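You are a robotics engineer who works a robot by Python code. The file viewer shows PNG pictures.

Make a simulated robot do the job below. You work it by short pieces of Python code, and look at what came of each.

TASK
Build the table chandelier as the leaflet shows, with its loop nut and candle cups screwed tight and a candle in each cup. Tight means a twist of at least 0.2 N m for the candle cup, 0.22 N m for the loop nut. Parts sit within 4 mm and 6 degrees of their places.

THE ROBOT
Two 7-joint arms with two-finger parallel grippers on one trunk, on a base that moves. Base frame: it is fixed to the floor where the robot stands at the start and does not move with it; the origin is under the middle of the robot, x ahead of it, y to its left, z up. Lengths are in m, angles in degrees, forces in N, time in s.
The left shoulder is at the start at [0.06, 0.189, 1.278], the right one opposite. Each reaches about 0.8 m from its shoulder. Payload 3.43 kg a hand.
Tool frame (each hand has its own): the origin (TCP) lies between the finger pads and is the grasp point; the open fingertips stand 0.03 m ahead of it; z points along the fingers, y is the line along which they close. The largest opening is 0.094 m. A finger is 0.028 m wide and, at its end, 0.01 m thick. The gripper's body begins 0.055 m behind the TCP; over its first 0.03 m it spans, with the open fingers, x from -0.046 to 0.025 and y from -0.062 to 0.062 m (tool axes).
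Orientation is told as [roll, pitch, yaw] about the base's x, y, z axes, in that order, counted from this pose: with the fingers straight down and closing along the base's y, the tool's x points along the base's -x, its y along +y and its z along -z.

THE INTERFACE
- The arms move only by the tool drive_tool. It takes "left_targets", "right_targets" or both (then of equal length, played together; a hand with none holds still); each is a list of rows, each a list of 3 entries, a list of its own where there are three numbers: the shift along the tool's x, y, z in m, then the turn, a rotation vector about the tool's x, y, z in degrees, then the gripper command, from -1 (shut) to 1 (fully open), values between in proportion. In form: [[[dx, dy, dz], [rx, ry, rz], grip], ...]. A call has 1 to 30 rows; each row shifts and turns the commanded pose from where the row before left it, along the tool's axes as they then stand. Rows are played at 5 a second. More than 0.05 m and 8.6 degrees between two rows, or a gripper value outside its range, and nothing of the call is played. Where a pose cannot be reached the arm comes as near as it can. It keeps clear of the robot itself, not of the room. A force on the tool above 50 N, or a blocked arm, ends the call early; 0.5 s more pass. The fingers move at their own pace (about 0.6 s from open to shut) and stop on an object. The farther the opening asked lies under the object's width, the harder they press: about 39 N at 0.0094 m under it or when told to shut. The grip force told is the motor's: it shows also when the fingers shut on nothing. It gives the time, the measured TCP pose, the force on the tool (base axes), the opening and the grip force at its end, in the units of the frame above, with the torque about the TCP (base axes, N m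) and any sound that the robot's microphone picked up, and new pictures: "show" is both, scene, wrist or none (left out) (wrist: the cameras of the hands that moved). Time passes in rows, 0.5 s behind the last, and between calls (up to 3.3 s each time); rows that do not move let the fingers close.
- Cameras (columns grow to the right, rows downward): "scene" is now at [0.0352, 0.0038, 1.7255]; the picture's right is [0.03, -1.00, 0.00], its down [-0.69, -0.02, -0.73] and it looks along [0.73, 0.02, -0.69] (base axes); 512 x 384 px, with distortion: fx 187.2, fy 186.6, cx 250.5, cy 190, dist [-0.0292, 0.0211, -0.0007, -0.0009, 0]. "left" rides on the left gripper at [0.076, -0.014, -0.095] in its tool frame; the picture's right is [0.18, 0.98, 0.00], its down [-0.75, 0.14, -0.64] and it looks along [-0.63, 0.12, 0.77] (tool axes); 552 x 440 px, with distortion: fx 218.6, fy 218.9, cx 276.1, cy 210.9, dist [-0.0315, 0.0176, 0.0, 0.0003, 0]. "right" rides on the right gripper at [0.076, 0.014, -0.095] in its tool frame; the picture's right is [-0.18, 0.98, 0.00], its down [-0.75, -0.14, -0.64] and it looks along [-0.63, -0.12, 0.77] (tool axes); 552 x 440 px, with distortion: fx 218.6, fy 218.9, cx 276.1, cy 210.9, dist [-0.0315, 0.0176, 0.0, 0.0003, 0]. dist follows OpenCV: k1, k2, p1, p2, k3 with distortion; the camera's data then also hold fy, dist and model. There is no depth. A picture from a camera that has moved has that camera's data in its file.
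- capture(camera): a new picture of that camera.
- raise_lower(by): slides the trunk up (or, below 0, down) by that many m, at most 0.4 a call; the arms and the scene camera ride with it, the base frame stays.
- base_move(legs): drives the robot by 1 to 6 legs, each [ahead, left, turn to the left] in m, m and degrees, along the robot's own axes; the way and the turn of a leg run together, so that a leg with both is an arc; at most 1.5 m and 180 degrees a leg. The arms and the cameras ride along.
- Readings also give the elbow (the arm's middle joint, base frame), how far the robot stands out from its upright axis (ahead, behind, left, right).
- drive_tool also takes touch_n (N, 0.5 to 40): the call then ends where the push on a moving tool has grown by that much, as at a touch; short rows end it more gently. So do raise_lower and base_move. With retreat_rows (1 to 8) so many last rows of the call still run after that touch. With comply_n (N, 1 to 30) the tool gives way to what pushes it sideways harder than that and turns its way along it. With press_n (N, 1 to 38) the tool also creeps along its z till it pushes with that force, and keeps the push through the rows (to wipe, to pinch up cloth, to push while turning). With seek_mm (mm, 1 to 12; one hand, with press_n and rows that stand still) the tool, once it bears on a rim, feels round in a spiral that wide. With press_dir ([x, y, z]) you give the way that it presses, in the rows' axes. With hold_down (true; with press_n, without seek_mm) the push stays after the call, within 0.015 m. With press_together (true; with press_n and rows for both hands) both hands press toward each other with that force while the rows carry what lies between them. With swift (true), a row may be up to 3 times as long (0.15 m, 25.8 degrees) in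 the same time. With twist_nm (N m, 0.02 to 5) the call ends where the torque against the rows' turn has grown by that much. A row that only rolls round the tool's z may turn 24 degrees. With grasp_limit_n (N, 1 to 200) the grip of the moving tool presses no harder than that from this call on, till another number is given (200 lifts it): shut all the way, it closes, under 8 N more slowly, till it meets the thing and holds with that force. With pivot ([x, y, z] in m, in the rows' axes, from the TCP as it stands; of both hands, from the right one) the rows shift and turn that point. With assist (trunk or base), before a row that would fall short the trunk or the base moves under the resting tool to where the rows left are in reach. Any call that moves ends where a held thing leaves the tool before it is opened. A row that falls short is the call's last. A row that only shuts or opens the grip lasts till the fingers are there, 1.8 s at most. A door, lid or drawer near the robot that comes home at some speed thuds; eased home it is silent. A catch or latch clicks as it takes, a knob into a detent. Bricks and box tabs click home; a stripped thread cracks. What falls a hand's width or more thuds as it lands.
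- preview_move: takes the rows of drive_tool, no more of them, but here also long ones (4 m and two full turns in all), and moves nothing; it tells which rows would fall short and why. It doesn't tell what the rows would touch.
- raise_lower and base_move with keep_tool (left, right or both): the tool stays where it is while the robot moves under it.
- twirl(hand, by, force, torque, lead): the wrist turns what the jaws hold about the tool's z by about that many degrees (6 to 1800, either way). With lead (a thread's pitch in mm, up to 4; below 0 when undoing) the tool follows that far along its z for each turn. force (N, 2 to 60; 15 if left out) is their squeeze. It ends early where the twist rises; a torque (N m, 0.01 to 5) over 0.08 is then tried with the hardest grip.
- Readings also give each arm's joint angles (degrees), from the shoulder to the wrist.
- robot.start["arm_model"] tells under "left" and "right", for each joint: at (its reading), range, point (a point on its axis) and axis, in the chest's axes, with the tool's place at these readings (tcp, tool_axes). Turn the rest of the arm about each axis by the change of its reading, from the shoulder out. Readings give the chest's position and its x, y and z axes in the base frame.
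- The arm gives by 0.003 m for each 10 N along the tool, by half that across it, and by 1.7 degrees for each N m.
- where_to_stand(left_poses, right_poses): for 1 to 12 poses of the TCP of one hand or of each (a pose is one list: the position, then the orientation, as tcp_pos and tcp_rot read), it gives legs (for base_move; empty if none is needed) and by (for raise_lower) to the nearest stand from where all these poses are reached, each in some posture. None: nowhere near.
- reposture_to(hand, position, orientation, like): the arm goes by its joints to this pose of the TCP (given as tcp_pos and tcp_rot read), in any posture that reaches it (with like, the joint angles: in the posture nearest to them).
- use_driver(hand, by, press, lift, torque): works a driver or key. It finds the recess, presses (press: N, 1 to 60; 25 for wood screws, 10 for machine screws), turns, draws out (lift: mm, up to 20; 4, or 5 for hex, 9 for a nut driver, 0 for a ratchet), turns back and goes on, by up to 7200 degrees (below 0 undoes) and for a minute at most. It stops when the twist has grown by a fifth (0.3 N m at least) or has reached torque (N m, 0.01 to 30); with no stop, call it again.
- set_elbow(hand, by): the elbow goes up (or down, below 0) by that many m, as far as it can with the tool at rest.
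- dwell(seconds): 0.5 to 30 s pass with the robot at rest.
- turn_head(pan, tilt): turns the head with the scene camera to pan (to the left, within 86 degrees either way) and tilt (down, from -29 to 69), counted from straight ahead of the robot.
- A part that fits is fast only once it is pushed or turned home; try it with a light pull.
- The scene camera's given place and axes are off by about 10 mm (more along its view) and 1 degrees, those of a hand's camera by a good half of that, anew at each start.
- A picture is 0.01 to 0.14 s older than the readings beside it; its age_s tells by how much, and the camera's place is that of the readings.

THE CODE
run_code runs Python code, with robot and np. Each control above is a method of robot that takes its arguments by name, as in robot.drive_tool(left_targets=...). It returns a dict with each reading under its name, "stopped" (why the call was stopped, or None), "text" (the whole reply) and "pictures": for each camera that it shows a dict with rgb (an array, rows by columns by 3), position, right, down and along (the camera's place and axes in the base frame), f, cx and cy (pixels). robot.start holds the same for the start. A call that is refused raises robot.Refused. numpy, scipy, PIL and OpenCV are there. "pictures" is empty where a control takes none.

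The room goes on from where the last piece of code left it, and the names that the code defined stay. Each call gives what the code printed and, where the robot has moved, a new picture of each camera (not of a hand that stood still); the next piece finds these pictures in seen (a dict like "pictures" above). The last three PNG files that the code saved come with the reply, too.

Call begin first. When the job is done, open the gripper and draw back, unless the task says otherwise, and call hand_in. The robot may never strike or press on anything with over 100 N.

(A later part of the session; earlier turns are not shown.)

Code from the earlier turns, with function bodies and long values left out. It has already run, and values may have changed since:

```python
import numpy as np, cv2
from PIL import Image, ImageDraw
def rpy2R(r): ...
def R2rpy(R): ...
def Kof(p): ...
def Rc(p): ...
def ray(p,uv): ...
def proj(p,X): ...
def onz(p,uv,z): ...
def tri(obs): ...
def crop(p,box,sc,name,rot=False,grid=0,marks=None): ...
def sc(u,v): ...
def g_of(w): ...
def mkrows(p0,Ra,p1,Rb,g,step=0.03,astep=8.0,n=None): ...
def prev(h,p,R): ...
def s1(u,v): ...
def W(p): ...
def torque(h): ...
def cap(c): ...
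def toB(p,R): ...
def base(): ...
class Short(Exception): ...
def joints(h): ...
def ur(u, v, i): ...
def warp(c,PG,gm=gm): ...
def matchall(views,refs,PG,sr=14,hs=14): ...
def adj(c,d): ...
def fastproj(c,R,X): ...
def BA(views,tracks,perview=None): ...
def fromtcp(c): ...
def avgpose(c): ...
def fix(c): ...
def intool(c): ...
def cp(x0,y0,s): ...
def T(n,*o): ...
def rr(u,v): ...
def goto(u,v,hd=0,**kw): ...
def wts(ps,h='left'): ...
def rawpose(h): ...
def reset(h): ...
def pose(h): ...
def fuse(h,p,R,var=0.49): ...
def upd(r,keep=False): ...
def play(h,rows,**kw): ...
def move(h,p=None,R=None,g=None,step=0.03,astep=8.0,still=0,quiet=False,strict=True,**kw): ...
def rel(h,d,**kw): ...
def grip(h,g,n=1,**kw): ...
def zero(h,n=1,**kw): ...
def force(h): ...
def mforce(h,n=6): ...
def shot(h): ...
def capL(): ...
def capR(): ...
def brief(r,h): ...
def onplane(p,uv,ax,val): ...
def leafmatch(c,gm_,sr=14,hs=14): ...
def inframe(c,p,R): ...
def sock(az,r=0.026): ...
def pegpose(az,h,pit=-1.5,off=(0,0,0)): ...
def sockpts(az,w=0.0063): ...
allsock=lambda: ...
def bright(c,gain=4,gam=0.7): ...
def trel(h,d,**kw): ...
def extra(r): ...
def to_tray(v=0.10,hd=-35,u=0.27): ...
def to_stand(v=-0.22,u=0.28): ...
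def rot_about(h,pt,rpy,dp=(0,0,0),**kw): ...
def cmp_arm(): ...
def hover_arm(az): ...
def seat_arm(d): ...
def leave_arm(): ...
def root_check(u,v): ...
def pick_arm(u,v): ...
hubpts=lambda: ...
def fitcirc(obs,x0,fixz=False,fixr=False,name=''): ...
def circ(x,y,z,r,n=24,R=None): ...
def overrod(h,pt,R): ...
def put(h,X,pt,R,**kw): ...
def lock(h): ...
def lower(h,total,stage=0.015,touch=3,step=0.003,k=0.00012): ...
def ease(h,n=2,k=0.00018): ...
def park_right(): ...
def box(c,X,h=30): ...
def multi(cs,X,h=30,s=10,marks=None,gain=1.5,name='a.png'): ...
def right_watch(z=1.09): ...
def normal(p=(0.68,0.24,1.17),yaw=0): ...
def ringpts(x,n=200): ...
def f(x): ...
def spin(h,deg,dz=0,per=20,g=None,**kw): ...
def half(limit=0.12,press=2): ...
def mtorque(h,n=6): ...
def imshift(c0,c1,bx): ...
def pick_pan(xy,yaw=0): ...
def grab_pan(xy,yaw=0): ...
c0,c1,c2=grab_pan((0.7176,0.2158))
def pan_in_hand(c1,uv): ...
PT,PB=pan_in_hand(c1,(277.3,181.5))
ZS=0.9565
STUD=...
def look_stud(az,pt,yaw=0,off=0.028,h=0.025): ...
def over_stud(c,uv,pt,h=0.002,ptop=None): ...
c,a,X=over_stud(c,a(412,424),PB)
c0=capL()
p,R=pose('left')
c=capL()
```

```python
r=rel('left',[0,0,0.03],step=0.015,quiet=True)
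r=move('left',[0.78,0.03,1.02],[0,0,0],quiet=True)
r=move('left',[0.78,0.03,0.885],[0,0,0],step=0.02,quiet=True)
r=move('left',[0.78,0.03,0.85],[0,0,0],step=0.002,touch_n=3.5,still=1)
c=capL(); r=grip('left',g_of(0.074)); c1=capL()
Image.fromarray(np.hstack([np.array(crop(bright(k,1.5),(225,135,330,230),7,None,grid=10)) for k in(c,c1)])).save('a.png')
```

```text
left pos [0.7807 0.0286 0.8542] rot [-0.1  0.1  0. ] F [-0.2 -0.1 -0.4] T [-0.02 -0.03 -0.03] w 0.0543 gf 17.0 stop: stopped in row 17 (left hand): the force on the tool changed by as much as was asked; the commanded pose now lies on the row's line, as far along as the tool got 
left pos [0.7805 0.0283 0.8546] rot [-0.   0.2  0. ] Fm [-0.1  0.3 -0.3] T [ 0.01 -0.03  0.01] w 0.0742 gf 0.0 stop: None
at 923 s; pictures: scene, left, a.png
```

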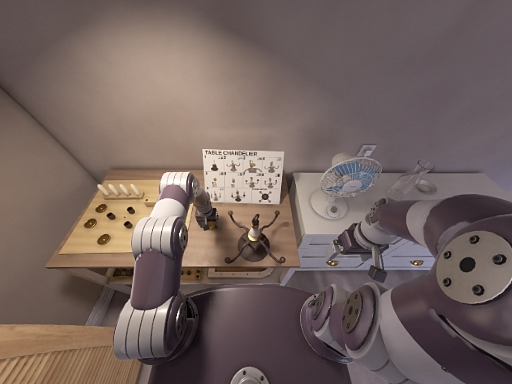

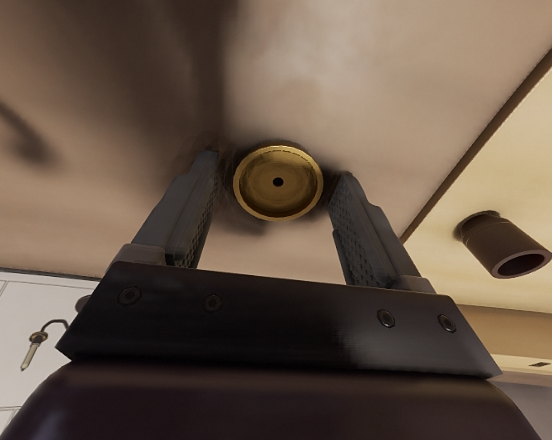

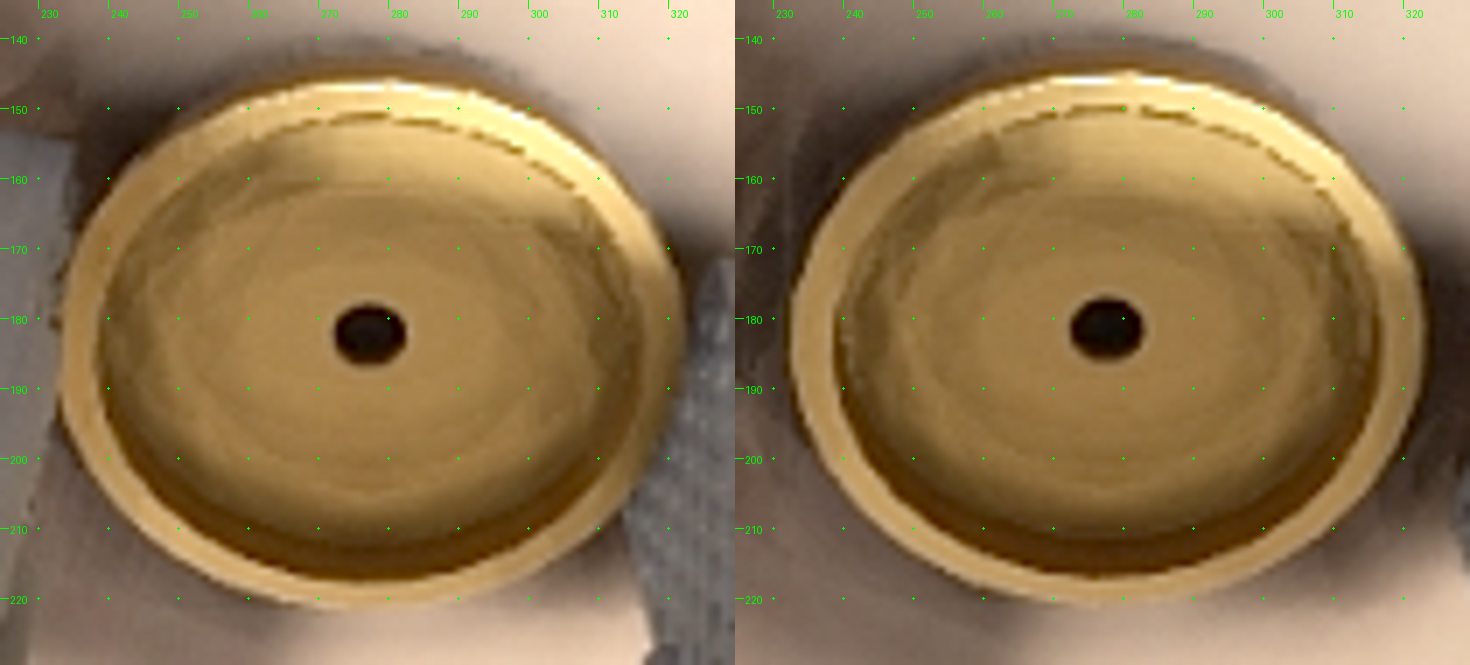

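```python
def dark_centroid(c,uv,h=9,thr=0.55):
    x0,y0=int(round(uv[0]))-h,int(round(uv[1]))-h; g=c['rgb'][y0:y0+2*h+1,x0:x0+2*h+1].astype(float).sum(2)
    bg=np.median(np.r_[g[0],g[-1],g[:,0],g[:,-1]]); w=np.clip((bg-g)/(bg-g.min()),0,1); w[w<0.3]=0; w=np.minimum(w/0.7,1)
    yy,xx=np.mgrid[:2*h+1,:2*h+1]; return np.array([x0+(w*xx).sum()/w.sum(),y0+(w*yy).sum()/w.sum()])
r=rel('left',[0,0,0.001],quiet=True)
r=spin('left',90); zero('left',2); cA=capL()
grip('left',-1,grasp_limit_n=10); cB=capL(); grip('left',g_of(0.074))
r=spin('left',-90); zero('left',2); c0=capL()
r=grip('left',-1,grasp_limit_n=200); r=zero('left',3); brief(r,'left'); c1=capL()
r=rel('left',[0,0,0.02],step=0.005,touch_n=6,still=3); c2=capL()
print([dark_centroid(k,(277,181)).round(1) for k in(cA,cB,c0,c1)])
t=intool(c2); print(proj(t,[[0,0,z] for z in(0.028,0.030,0.032,0.034)]))
Image.fromarray(np.hstack([np.array(crop(bright(k,1.5),(225,135,330,230),5.5,None,grid=10)) for k in(c0,c1,c2)])).save('a.png')
```

```text
left pos [0.7801 0.0285 0.8553] rot [ -0.3   0.3 -90. ] Fm [-0.1 -0.2  0.3] T [-0.01  0.02 -0.01] w 0.0549 gf 6.0 stop: None 
left pos [0.78   0.0284 0.8555] rot [ -0.3   0.3 -90. ] Fm [ 0.1  0.3 -0.3] T [-0.01 -0.01 -0.01] w 0.0741 gf 0.0 stop: None 
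left pos [0.7797 0.0291 0.855 ] rot [0.2 0.3 0.2] Fm [0.1 0.2 1.2] T [-0.06  0.03 -0.01] w 0.0539 gf 39.8 stop: None 
left pos [0.7797 0.0291 0.855 ] rot [0.2 0.3 0.2] Fm [-0.4  0.3  2.6] T [-0.03 -0.03 -0.01] w 0.0539 gf 38.8 stop: None 
left pos [0.7798 0.0291 0.8748] rot [0.2 0.4 0.1] Fm [-0.2 -0.3 -0.2] T [-0.02  0.03 -0.03] w 0.0539 gf 39.2 stop: None 
[array([279.9, 181.6]), array([277.5, 180.2]), array([276.5, 179.5]), array([277.8, 179.8])]
[[277.9861 184.3518]
 [277.9362 182.633 ]
 [277.8874 180.9517]
 [277.8397 179.3067]]
at 933 s; pictures: scene, left, a.png
```

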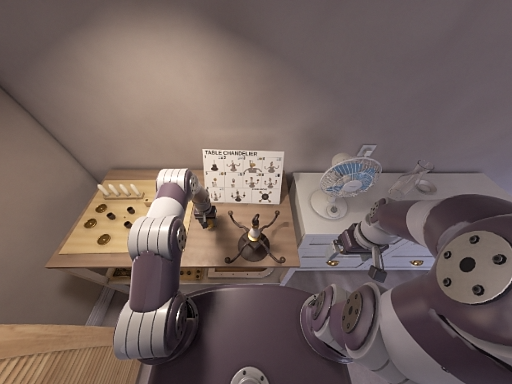

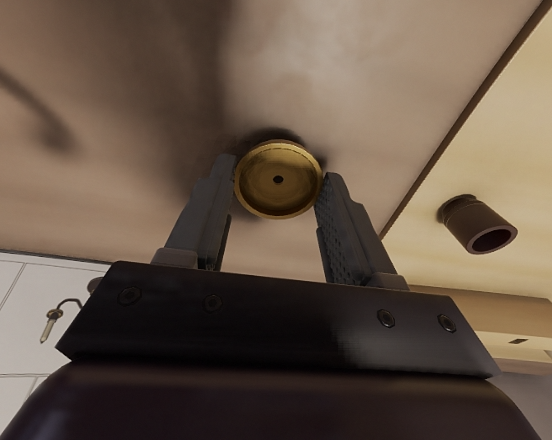

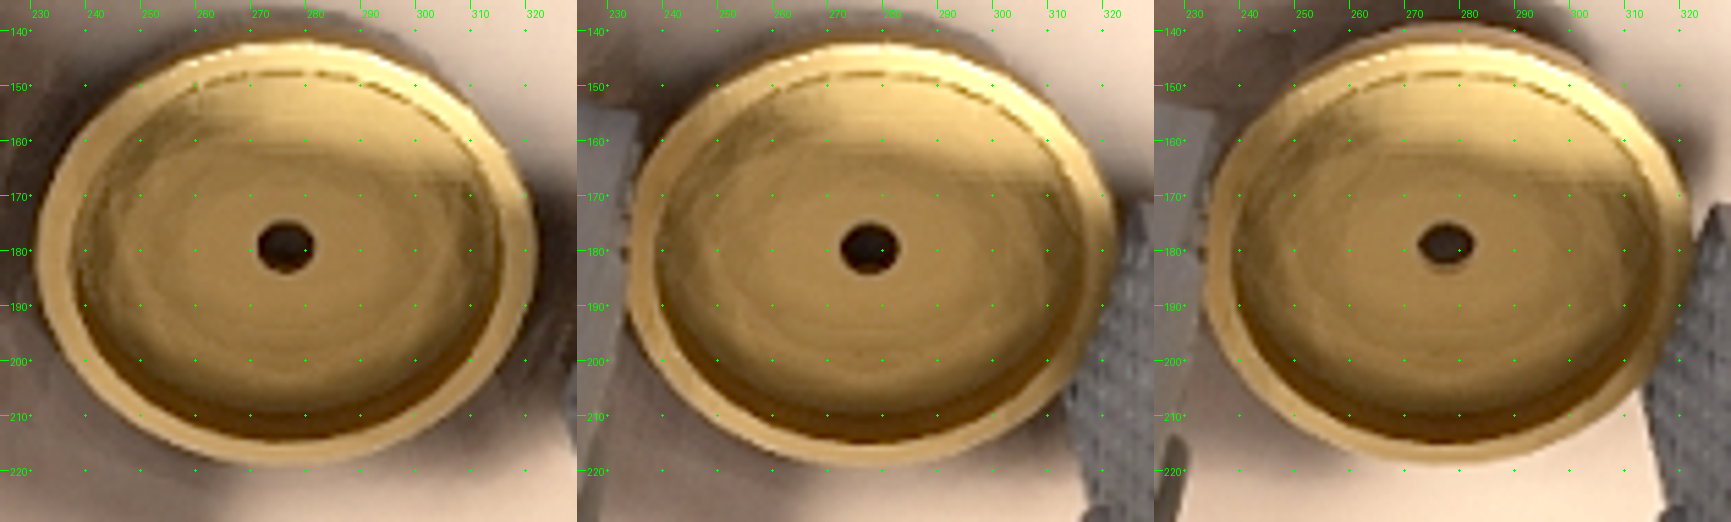

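```python
import glob
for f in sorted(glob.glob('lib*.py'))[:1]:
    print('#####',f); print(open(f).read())
print(pose('left'),base()); joints('left'); print(STUD,ZS)
```

```text
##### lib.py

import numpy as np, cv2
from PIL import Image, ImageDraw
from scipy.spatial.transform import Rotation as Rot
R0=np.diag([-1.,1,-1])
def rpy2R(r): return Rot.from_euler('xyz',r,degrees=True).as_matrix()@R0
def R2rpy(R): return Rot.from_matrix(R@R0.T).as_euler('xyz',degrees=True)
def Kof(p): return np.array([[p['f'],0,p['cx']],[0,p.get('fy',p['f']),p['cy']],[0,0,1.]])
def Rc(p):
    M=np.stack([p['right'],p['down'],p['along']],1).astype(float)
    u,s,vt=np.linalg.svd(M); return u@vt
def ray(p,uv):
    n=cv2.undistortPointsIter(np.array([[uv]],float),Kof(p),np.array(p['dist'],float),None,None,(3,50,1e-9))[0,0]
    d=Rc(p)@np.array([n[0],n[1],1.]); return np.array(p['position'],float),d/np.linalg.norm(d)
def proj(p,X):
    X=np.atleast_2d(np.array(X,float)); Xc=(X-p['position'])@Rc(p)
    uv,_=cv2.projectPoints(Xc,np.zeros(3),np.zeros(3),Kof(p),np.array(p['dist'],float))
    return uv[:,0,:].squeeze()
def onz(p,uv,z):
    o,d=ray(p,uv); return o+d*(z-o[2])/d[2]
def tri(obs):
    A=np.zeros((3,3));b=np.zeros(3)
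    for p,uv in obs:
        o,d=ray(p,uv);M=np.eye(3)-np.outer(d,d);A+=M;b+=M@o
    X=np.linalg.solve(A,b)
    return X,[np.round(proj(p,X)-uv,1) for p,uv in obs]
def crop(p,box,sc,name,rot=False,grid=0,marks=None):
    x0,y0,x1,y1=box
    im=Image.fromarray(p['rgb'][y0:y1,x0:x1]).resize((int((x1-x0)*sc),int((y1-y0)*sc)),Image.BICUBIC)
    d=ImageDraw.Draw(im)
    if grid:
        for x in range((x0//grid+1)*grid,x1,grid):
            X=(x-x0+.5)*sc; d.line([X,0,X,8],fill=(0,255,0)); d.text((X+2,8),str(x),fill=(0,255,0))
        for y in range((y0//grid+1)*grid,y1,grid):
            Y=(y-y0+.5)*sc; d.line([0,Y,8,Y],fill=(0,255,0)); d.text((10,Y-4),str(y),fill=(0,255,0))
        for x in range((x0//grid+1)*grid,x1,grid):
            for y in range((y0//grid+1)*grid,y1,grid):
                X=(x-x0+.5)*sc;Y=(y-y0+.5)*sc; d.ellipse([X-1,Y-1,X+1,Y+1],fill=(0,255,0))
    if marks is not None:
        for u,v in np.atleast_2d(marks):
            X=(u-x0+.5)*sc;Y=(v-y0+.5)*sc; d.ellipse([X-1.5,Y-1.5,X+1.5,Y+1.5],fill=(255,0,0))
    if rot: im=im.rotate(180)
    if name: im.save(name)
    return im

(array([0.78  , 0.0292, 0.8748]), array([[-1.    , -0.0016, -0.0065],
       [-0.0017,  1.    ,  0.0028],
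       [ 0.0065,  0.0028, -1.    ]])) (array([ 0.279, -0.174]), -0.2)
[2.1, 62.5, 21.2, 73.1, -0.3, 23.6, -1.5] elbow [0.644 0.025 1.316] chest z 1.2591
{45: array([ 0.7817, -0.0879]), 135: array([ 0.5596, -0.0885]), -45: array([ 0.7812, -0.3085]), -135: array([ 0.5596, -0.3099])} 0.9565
at 933 s; pictures: none, as the robot has not moved
```

```python
ZS=0.9595
move('left',(0.780,0.029,1.03),(0,0,0),quiet=True)
move('left',(0.781,-0.0877+0.045,1.02),(0,0,0),still=2)
c1=capL()
X=np.array([0.781,-0.0877,ZS])
print(proj(c1,X))
u,v=proj(c1,X).astype(int)
crop(c1,(u-40,v-40,u+40,v+40),10,'a.png',grid=10,marks=[proj(c1,X),proj(c1,(0.781,-0.0877,0.946))])
crop(c1,(180,100,400,280),4,'b.png',grid=20)
```

```text
left pos [ 0.7814 -0.0433  1.0205] rot [-0.   0.1  0. ] Fm [ 0.6 -0.4 -0.3] T [-0.    0.02 -0.02] w 0.0539 gf 39.2 stop: None 
[217.2708 149.3796]
at 936 s; pictures: scene, left, a.png, b.png
```

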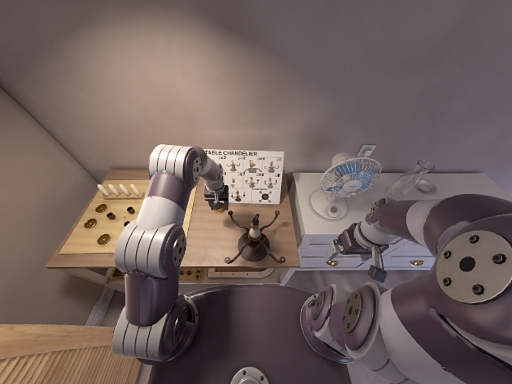

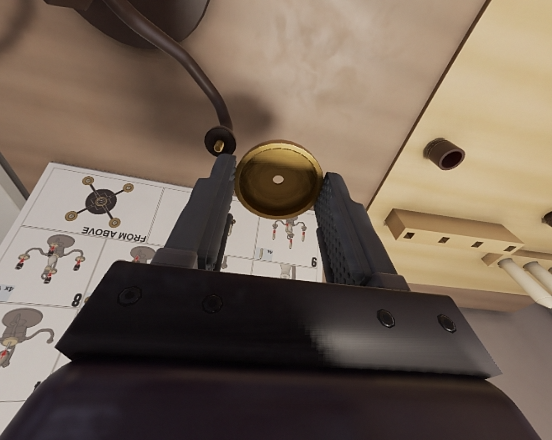

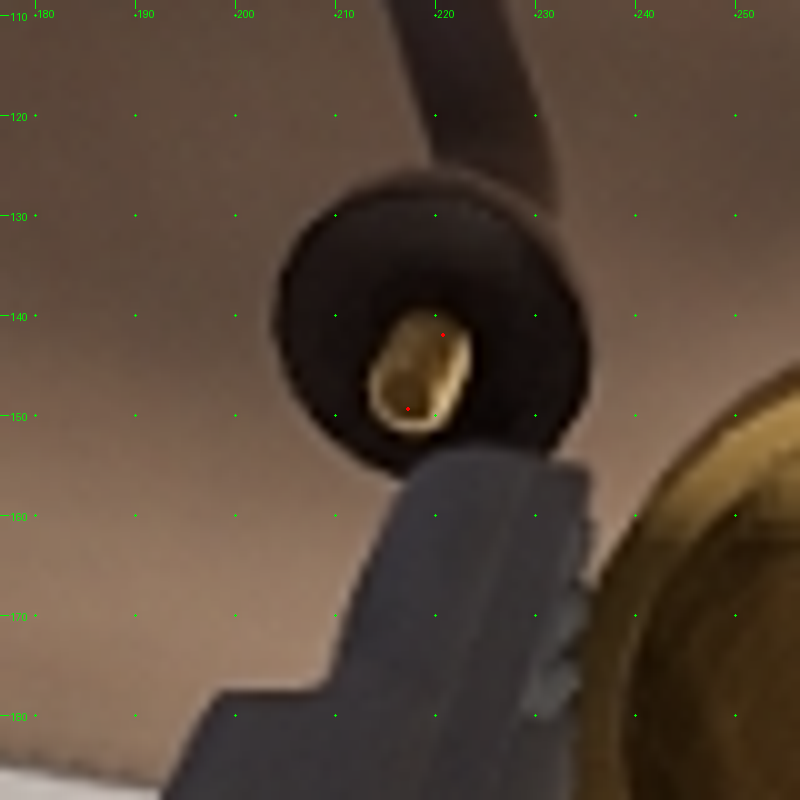

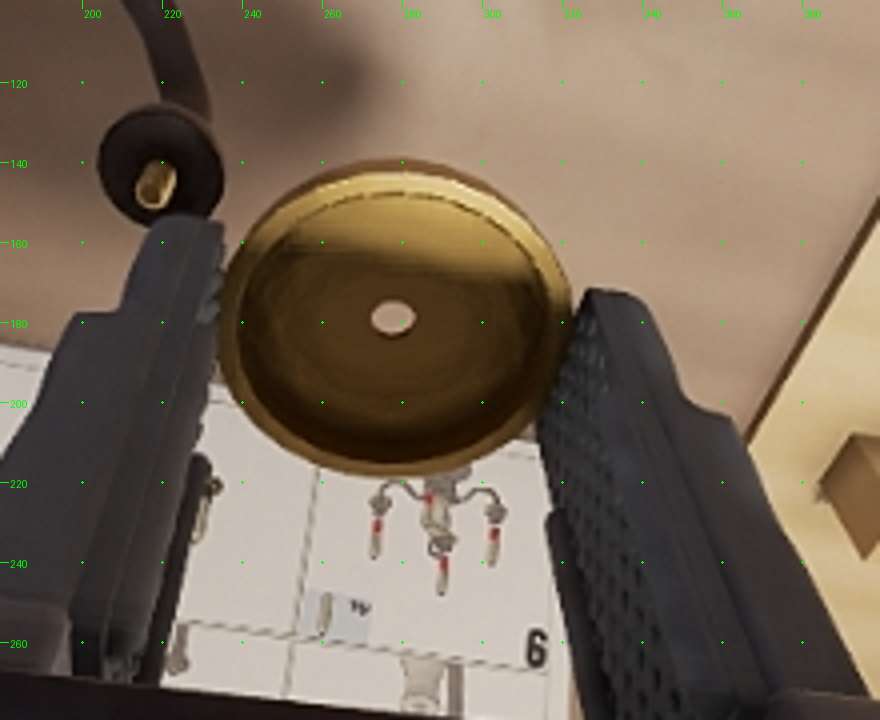

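```python
move('left',(0.7805,-0.0877,1.02),(0,0,0),quiet=True)
move('left',(0.7805,-0.0877,1.004),(0,0,0),step=0.004,still=2,touch_n=2.5)
c2=capL()
move('left',(0.7805,-0.0877,0.998),(0,0,0),step=0.0015,still=2,touch_n=2.5)
c3=capL()
for c,n in((c2,'a.png'),(c3,'b.png')):
    p,R=c['tcp']; print(p, proj(c,X), proj(c,p+R@np.array([0,0,0.033])))
    crop(c,(262,164,294,196),25,n,grid=4,marks=[proj(c,X),proj(c,p+R@np.array([0,0,0.033]))])
```

```text
left pos [ 0.7806 -0.0875  1.0039] rot [-0.  0.  0.] Fm [ 0.1  0.5 -0.2] T [-0.01  0.04  0.02] w 0.0539 gf 38.7 stop: None 
left pos [ 0.7804 -0.0877  0.9981] rot [-0.  0.  0.] Fm [ 0.3 -0.2  0. ] T [ 0.04 -0.04  0.01] w 0.0539 gf 39.4 stop: None 
[ 0.7806 -0.0874  1.0038] [277.1095 171.8826] [277.8634 180.1247]
[ 0.7804 -0.0877  0.9981] [277.6206 176.4912] [277.8634 180.1247]
at 940 s; pictures: scene, left, a.png, b.png
```

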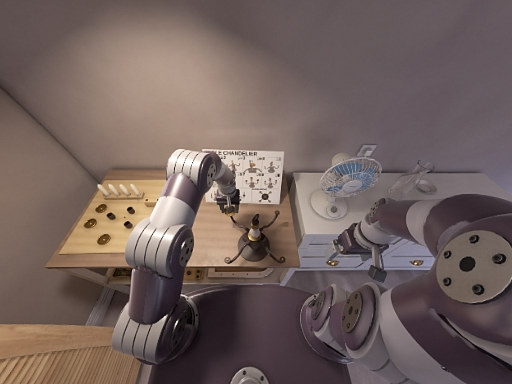

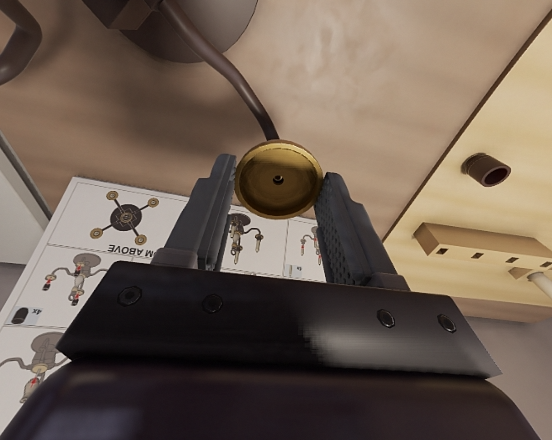

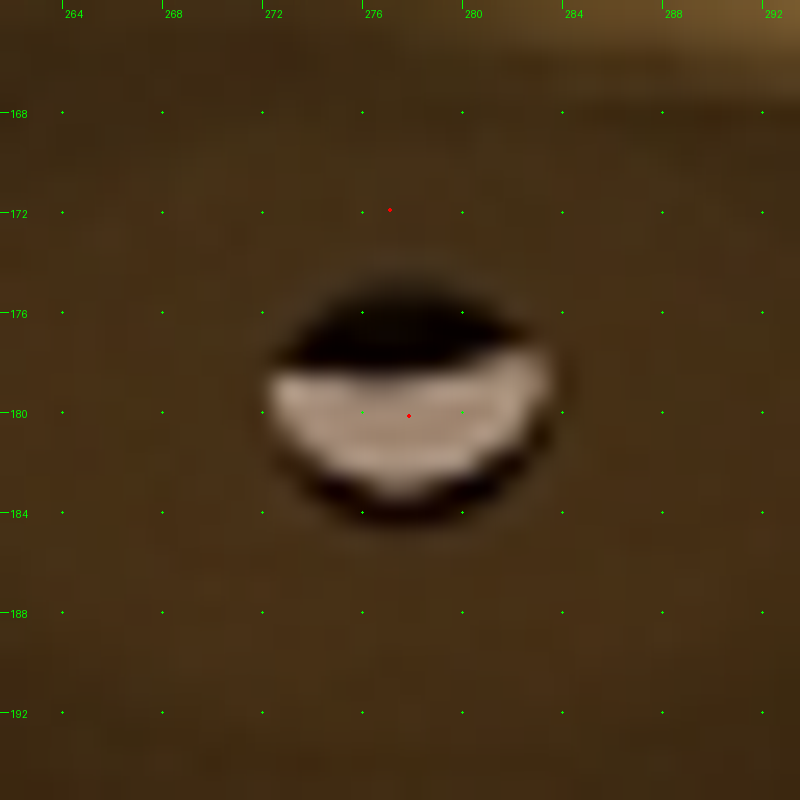

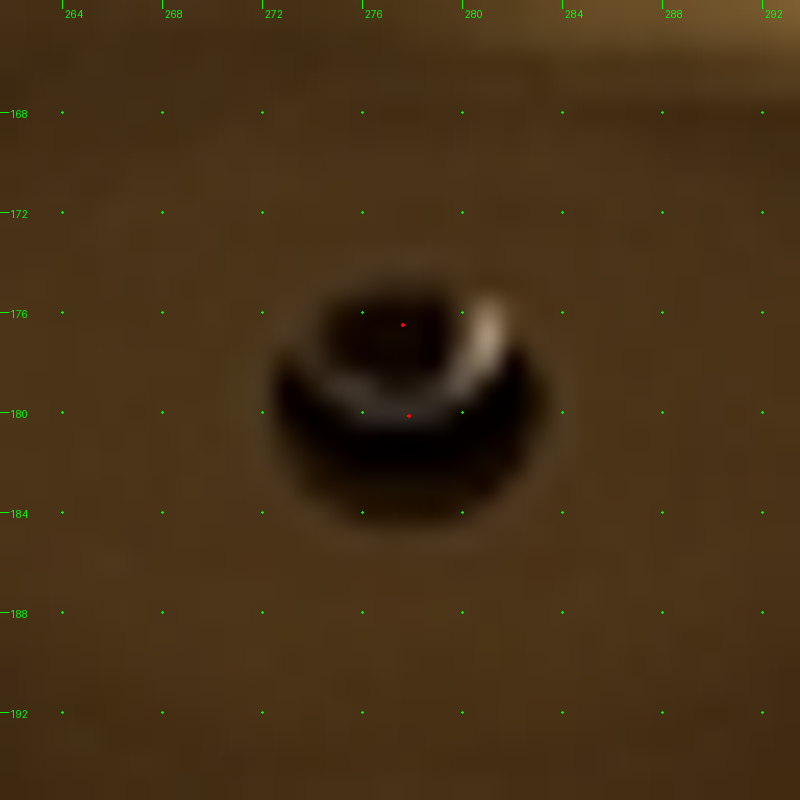

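```python
ims=[]
for z in (0.9955,0.9935,0.991):
    r=move('left',(0.7807,-0.0877,z),(0,0,0),step=0.0007,still=2,touch_n=2)
    c=capL(); ims.append(crop(c,(262,164,294,196),12,None,grid=4))
    if r['stopped']: break
im=Image.new('RGB',(384*len(ims),384))
for i,m in enumerate(ims): im.paste(m,(384*i,0))
im.save('a.png')
```

```text
left pos [ 0.7807 -0.0878  0.9954] rot [-0.  0.  0.] Fm [-0.4  0.  -0.1] T [ 0.01 -0.06 -0.01] w 0.0539 gf 39.3 stop: None 
left pos [ 0.7808 -0.0877  0.9934] rot [-0. -0. -0.] Fm [ 0.3  0.5 -0.4] T [ 0.    0.   -0.01] w 0.0539 gf 39.2 stop: None 
left pos [ 0.7807 -0.0878  0.9909] rot [-0. -0. -0.] Fm [ 0.3 -0.4 -1. ] T [0.01 0.01 0.04] w 0.0539 gf 39.1 stop: None
at 944 s; pictures: scene, left, a.png
```

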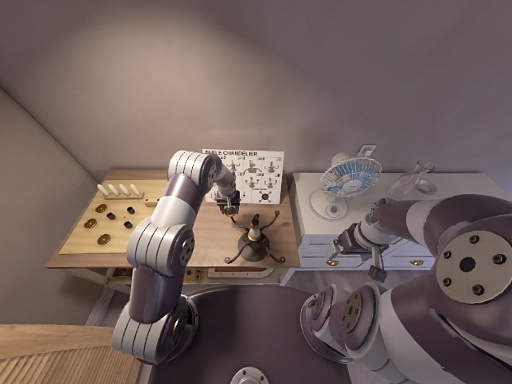

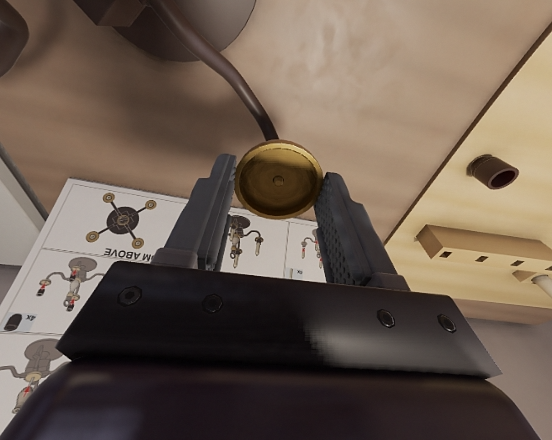

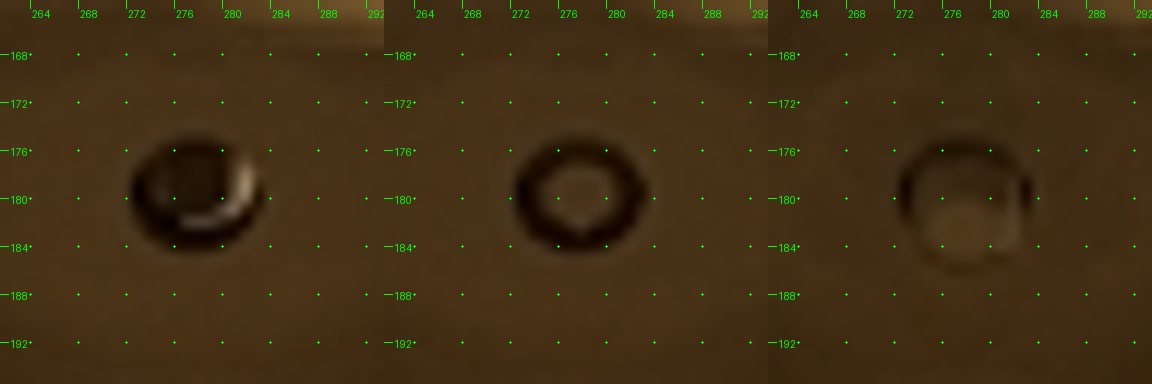

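```python
r=move('left',(0.7807,-0.0877,0.979),(0,0,0),step=0.001,still=2,touch_n=2)
c=capL(); crop(c,(220,130,340,230),8,'a.png',grid=10)
print(mforce('left'))
```

```text
left pos [ 0.7812 -0.088   0.9867] rot [-0.1 -0.3  0. ] F [-0.2  0.9 -0.1] T [-0.   -0.01  0.03] w 0.0539 gf 38.6 stop: stopped in row 7 (left hand): the force on the tool changed by as much as was asked; the commanded pose now lies on the row's line, as far along as the tool got 
[1.7659 1.2082 0.    ]
at 947 s; pictures: scene, left, a.png
```

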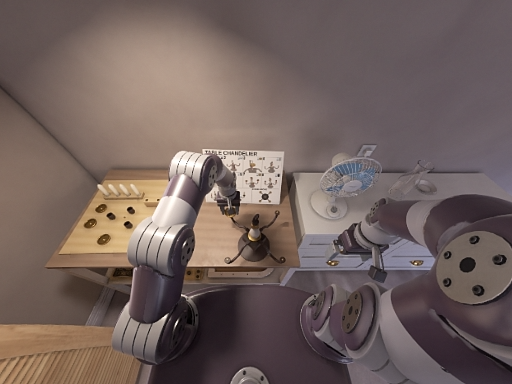

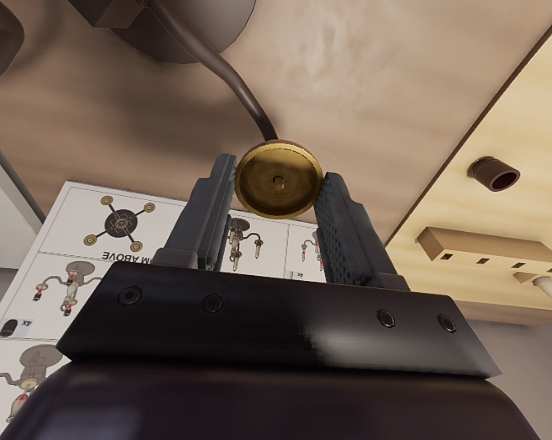

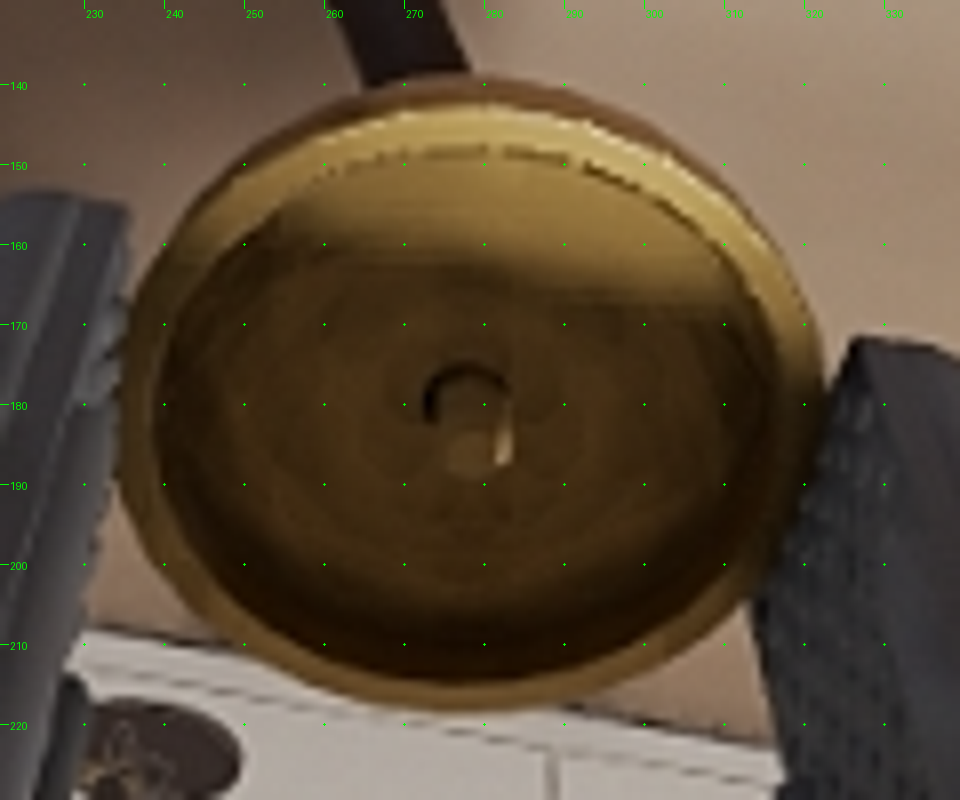

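```python
rel('left',(0.0004,0.0004,0),still=3)
r=rel('left',(0,0,-0.008),step=0.001,still=2,touch_n=2.5)
c=capL(); crop(c,(220,130,340,230),8,'a.png',grid=10)
print(mforce('left'),pose('left')[0])
```

```text
left pos [ 0.7811 -0.0878  0.9863] rot [-0.  -0.2  0. ] Fm [ 0.7  0.1 -0.1] T [ 0.03 -0.01  0.03] w 0.0539 gf 38.9 stop: None 
left pos [ 0.7808 -0.0877  0.9863] rot [0. 0. 0.] F [-0.8 -0.1  1.1] T [ 0.01 -0.01  0.02] w 0.0539 gf 38.7 stop: stopped in row 4 (left hand): the force on the tool changed by as much as was asked; the commanded pose now lies on the row's line, as far along as the tool got 
[-0.1925  0.2656  0.56  ] [ 0.7809 -0.0877  0.9863]
at 951 s; pictures: scene, a.png
```

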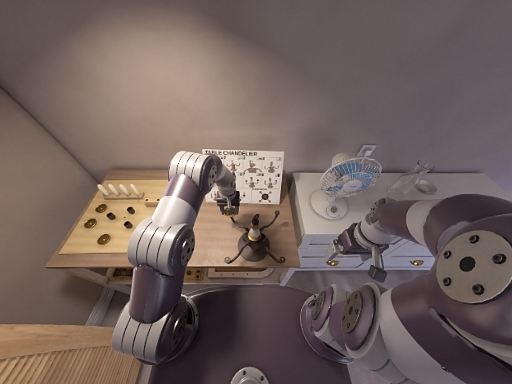

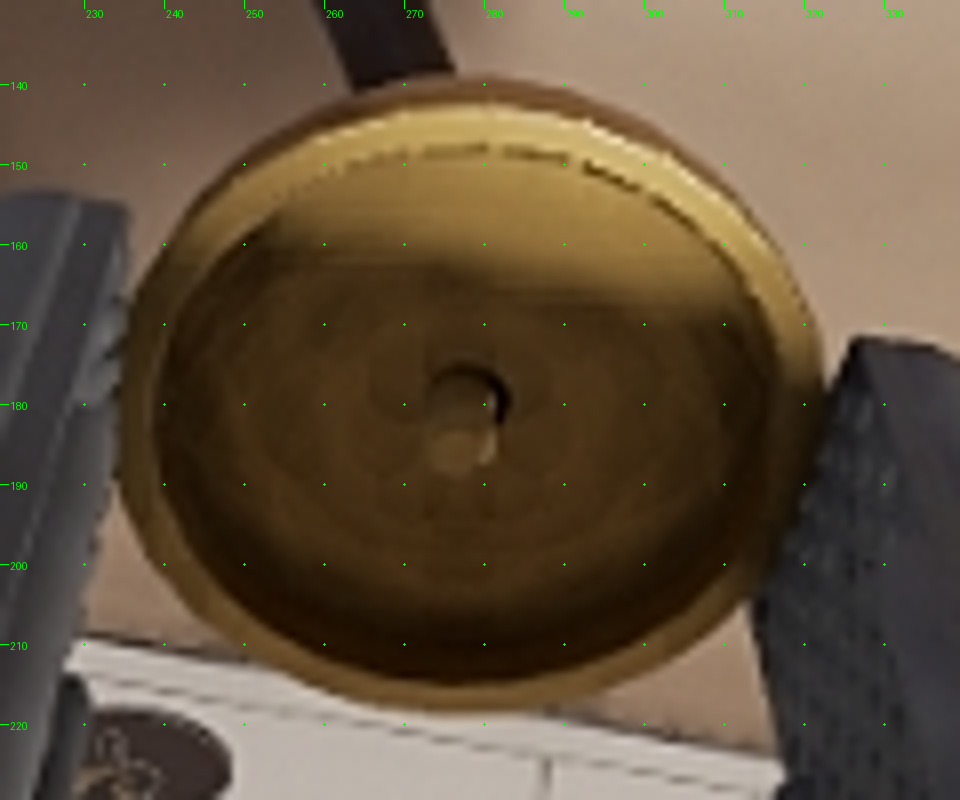

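```python
r=rel('left',(0,0,-0.004),step=0.0005,still=2,touch_n=4)
print(mforce('left'),pose('left')[0])
c=capL(); crop(c,(220,130,340,230),8,'a.png',grid=10)
```

```text
left pos [ 0.7824 -0.088   0.9866] rot [0.1 0.  0. ] F [ 0.1 -0.1  1.8] T [0.01 0.03 0.01] w 0.0539 gf 39.0 stop: stopped in row 6 (left hand): the force on the tool changed by as much as was asked; the commanded pose now lies on the row's line, as far along as the tool got 
[0.0294 0.3459 1.14  ] [ 0.7824 -0.088   0.9866]
at 954 s; pictures: scene, a.png
```

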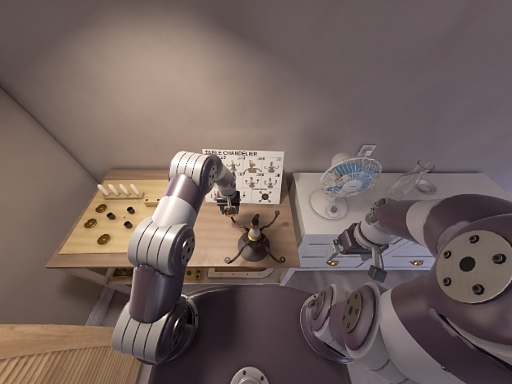

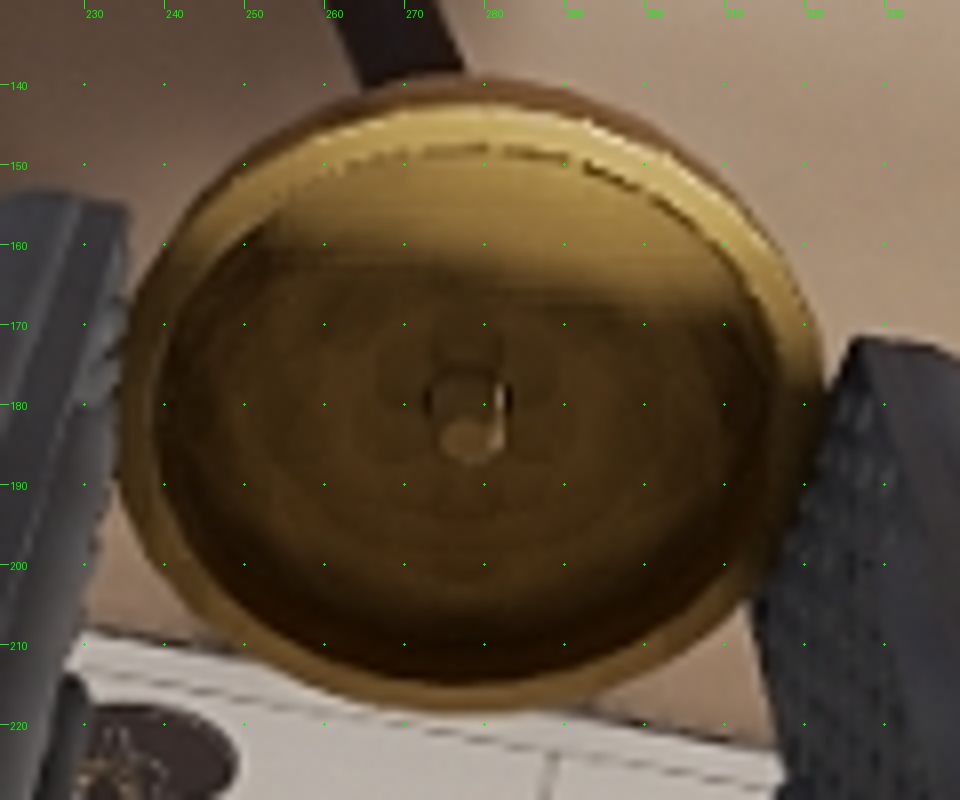

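```python
grip('left',g_of(0.060)); grip('left',g_of(0.075))
c4=capL()
move('left',(0.781,-0.0877,1.03),(0,0,0),step=0.01,quiet=True)
c5=capL()
move('left',(0.80,-0.05,1.03),(0,0,0),quiet=True,still=2)
c6=capL()
Xs=np.array([0.781,-0.0877,0.955])
ms=multi([c4,c5,c6],Xs,h=50,s=5,gain=1.3)
```

```text
left pos [ 0.7825 -0.088   0.9853] rot [0. 0. 0.] Fm [0.3 0.2 0.9] T [ 0.04 -0.    0.06] w 0.0599 gf 0.1 stop: None 
left pos [ 0.7824 -0.0879  0.985 ] rot [-0.  -0.1 -0. ] Fm [ 0.1 -0.3  0. ] T [ 0.01  0.01 -0.02] w 0.0751 gf 0.0 stop: None
at 957 s; pictures: scene, left, a.png
```

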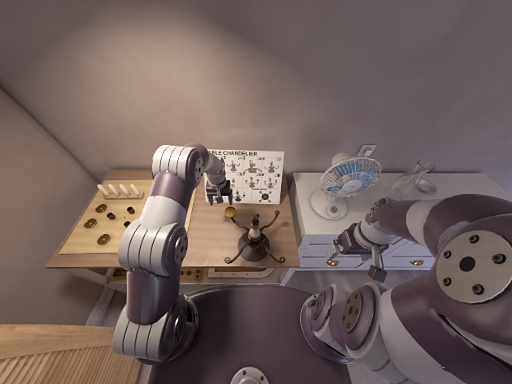

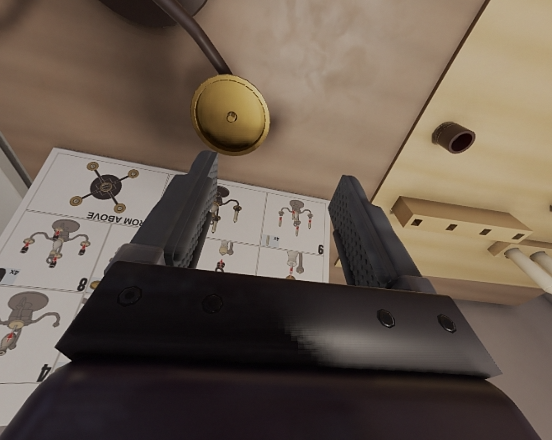

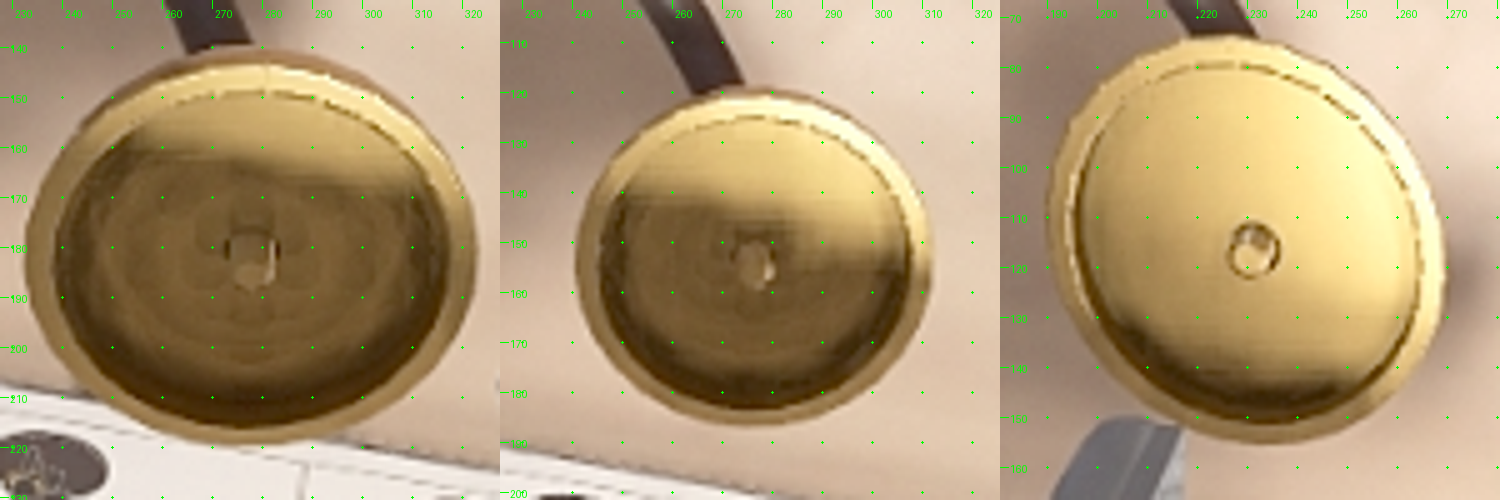

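```python
STUD[45]=np.array([0.781,-0.0877])
move('left',(0.76,0.02,1.10),(0,0,0),quiet=True)
move('left',(0.66,0.10,1.17),(0,0,0))
to_tray(0.12)
print(base()); joints('left'); print(pose('left')[0],R2rpy(pose('left')[1]))
```

```text
left pos [0.6595 0.1006 1.1706] rot [-0.1  0.   0. ] F [ 0.4 -0.5 -0.4] T [-0.02 -0.03  0.02] w 0.0751 gf 0.1 stop: None 
base (array([0.268, 0.122]), -0.1) None {} F [-0.5  0.5  0.1] [-0.1  0.2 -0.3]
base (array([0.267, 0.118]), -33.9) None {} F [ 0.2 -0.3 -0.6] [ 0.6  0.  -0.2]
(array([0.267, 0.118]), -33.9)
[15.1, 6.3, 18.4, 111.0, 0.0, 44.4, -14.8] elbow [0.531 0.205 1.547] chest z 1.2595
[0.7343 0.1331 1.1722] [  0.   0. -34.]
at 965 s; pictures: scene, right, left
```

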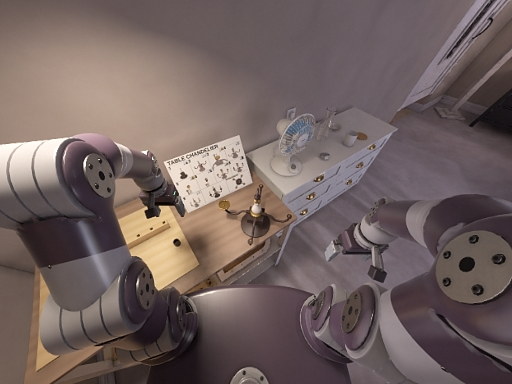

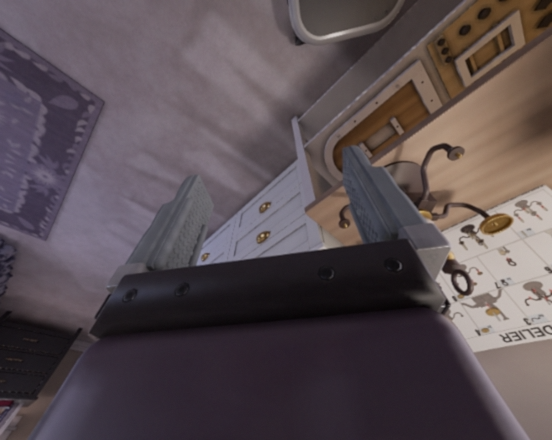

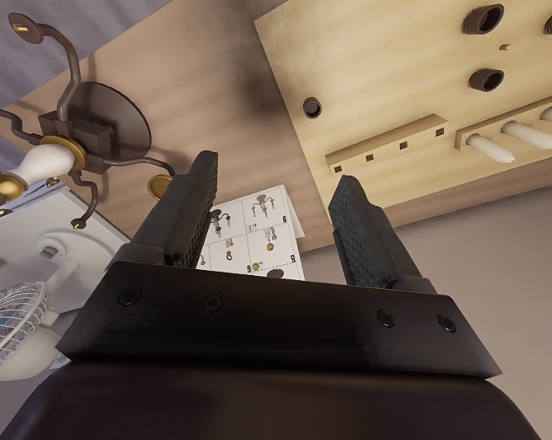

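```python
def pan_pts(xy,zb=0.8283): return np.vstack([circ(xy[0],xy[1],zb+0.010,0.028),[[xy[0],xy[1],zb+0.003]]])
def hover_pan(xy,yaw=0,z=0.90):
    move('left',(xy[0],xy[1],1.02),(0,0,yaw),g=g_of(0.076),quiet=True)
    move('left',(xy[0],xy[1],z),(0,0,yaw),still=2)
    c=capL(); u,v=proj(c,(xy[0],xy[1],0.833)).astype(int)
    crop(c,(u-50,v-45,u+50,v+45),9,'a.png',grid=10,marks=proj(c,pan_pts(xy))); joints('left')
    return c
move('left',(0.74,0.35,1.10),(0,0,0),quiet=True)
cA=hover_pan((0.698,0.537),0)
```

```text
left pos [0.6985 0.5372 0.8994] rot [-0.1 -0.   0.1] Fm [ 0.2  0.2 -0.9] T [ 0.03 -0.05 -0.02] w 0.0758 gf 0.0 stop: None 
[81.2, 51.3, 28.9, 81.4, -0.1, 18.2, -46.8] elbow [0.619 0.447 1.35 ] chest z 1.2582
at 971 s; pictures: scene, left, a.png
```

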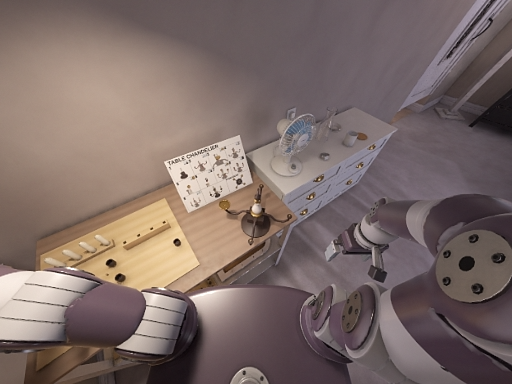

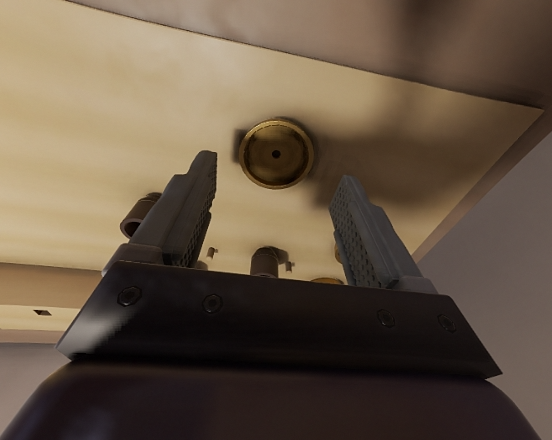

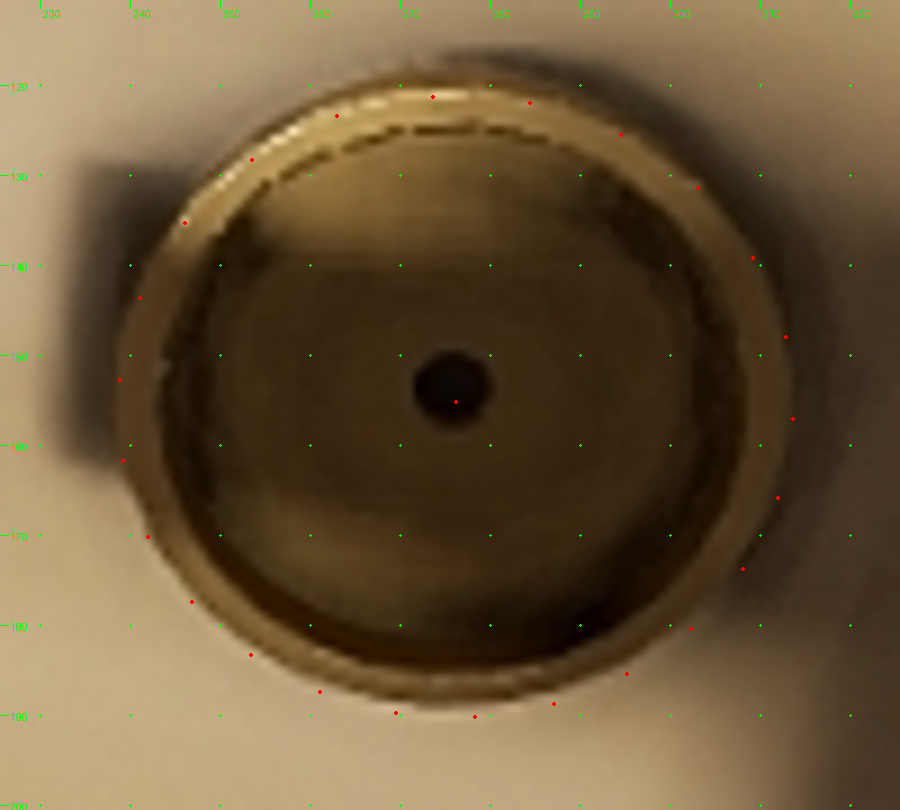

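```python
def dgrip(xy,y1=90,y2=0,zg=0.8603,zr=0.885,w=0.072,fl=39):
    move('left',(xy[0],xy[1],max(zr,pose('left')[0][2])),(0,0,y1),g=g_of(w),quiet=True)
    move('left',(xy[0],xy[1],zg+0.012),(0,0,y1),step=0.012,quiet=True)
    r=move('left',(xy[0],xy[1],zg),(0,0,y1),step=0.003,still=2,touch_n=5)
    if r['stopped']: raise Short('touch')
    grip('left',-1,grasp_limit_n=10); zero('left',2)
    grip('left',g_of(0.060)); grip('left',g_of(w))
    move('left',(xy[0],xy[1],zr),(0,0,y1),step=0.012,quiet=True)
    move('left',(xy[0],xy[1],zr),(0,0,y2),quiet=True)
    move('left',(xy[0],xy[1],zg+0.012),(0,0,y2),step=0.012,quiet=True)
    r=move('left',(xy[0],xy[1],zg),(0,0,y2),step=0.003,still=2,touch_n=5)
    if r['stopped']: raise Short('touch')
    grip('left',-1,grasp_limit_n=10); zero('left',2)
    grip('left',-1,n=2,grasp_limit_n=fl)
    move('left',(xy[0],xy[1],zg+0.03),(0,0,y2),step=0.006,still=2)
    c=capL(); return c
def hole_view(c,name='a.png'):
    p,R=c['tcp']; m=proj(c,[p+R@np.array([0,0,z]) for z in(0.029,0.032,0.035)]); print(m)
    crop(c,(228,134,328,224),9,name,grid=10,marks=m)
c=dgrip((0.6973,0.5368)); hole_view(c)
```

```text
left pos [0.6974 0.5366 0.8609] rot [-0.1  0.  90. ] Fm [0.1 0.1 0.1] T [-0.01 -0.02 -0.02] w 0.072 gf 0.2 stop: None 
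left pos [0.6974 0.5366 0.8609] rot [-0.1  0.  90. ] Fm [ 0.1 -0.  -0.1] T [0.   0.   0.01] w 0.0549 gf 9.0 stop: None 
left pos [0.6974 0.5366 0.8609] rot [-0.1  0.  90. ] Fm [-0.2 -0.1  0.1] T [-0.   -0.04 -0.01] w 0.0597 gf 0.1 stop: None 
left pos [0.6974 0.5366 0.8609] rot [-0.1  0.  90. ] Fm [ 0.4  0.1 -0. ] T [-0.   -0.01  0.  ] w 0.0719 gf 0.0 stop: None 
left pos [0.6973 0.5368 0.8599] rot [-0.  -0.   0.1] Fm [-0.2  0.   0.1] T [-0.01  0.01  0.01] w 0.0719 gf 0.1 stop: None 
left pos [0.6973 0.5369 0.8598] rot [-0.  -0.   0.1] Fm [ 0.  -0.  -0.2] T [ 0.02 -0.02  0.  ] w 0.0548 gf 9.8 stop: None 
left pos [0.6973 0.5369 0.8598] rot [-0.  -0.   0.1] Fm [-0.1 -0.1  0.1] T [-0.02  0.01  0.02] w 0.0543 gf 38.0 stop: None 
left pos [0.6976 0.5369 0.89  ] rot [-0. -0.  0.] Fm [-0.5  0.3  0. ] T [-0.04  0.02  0.01] w 0.0543 gf 37.8 stop: None 
[[277.961  183.4876]
 [277.8874 180.9517]
 [277.8162 178.4974]]
at 990 s; pictures: scene, left, a.png
```

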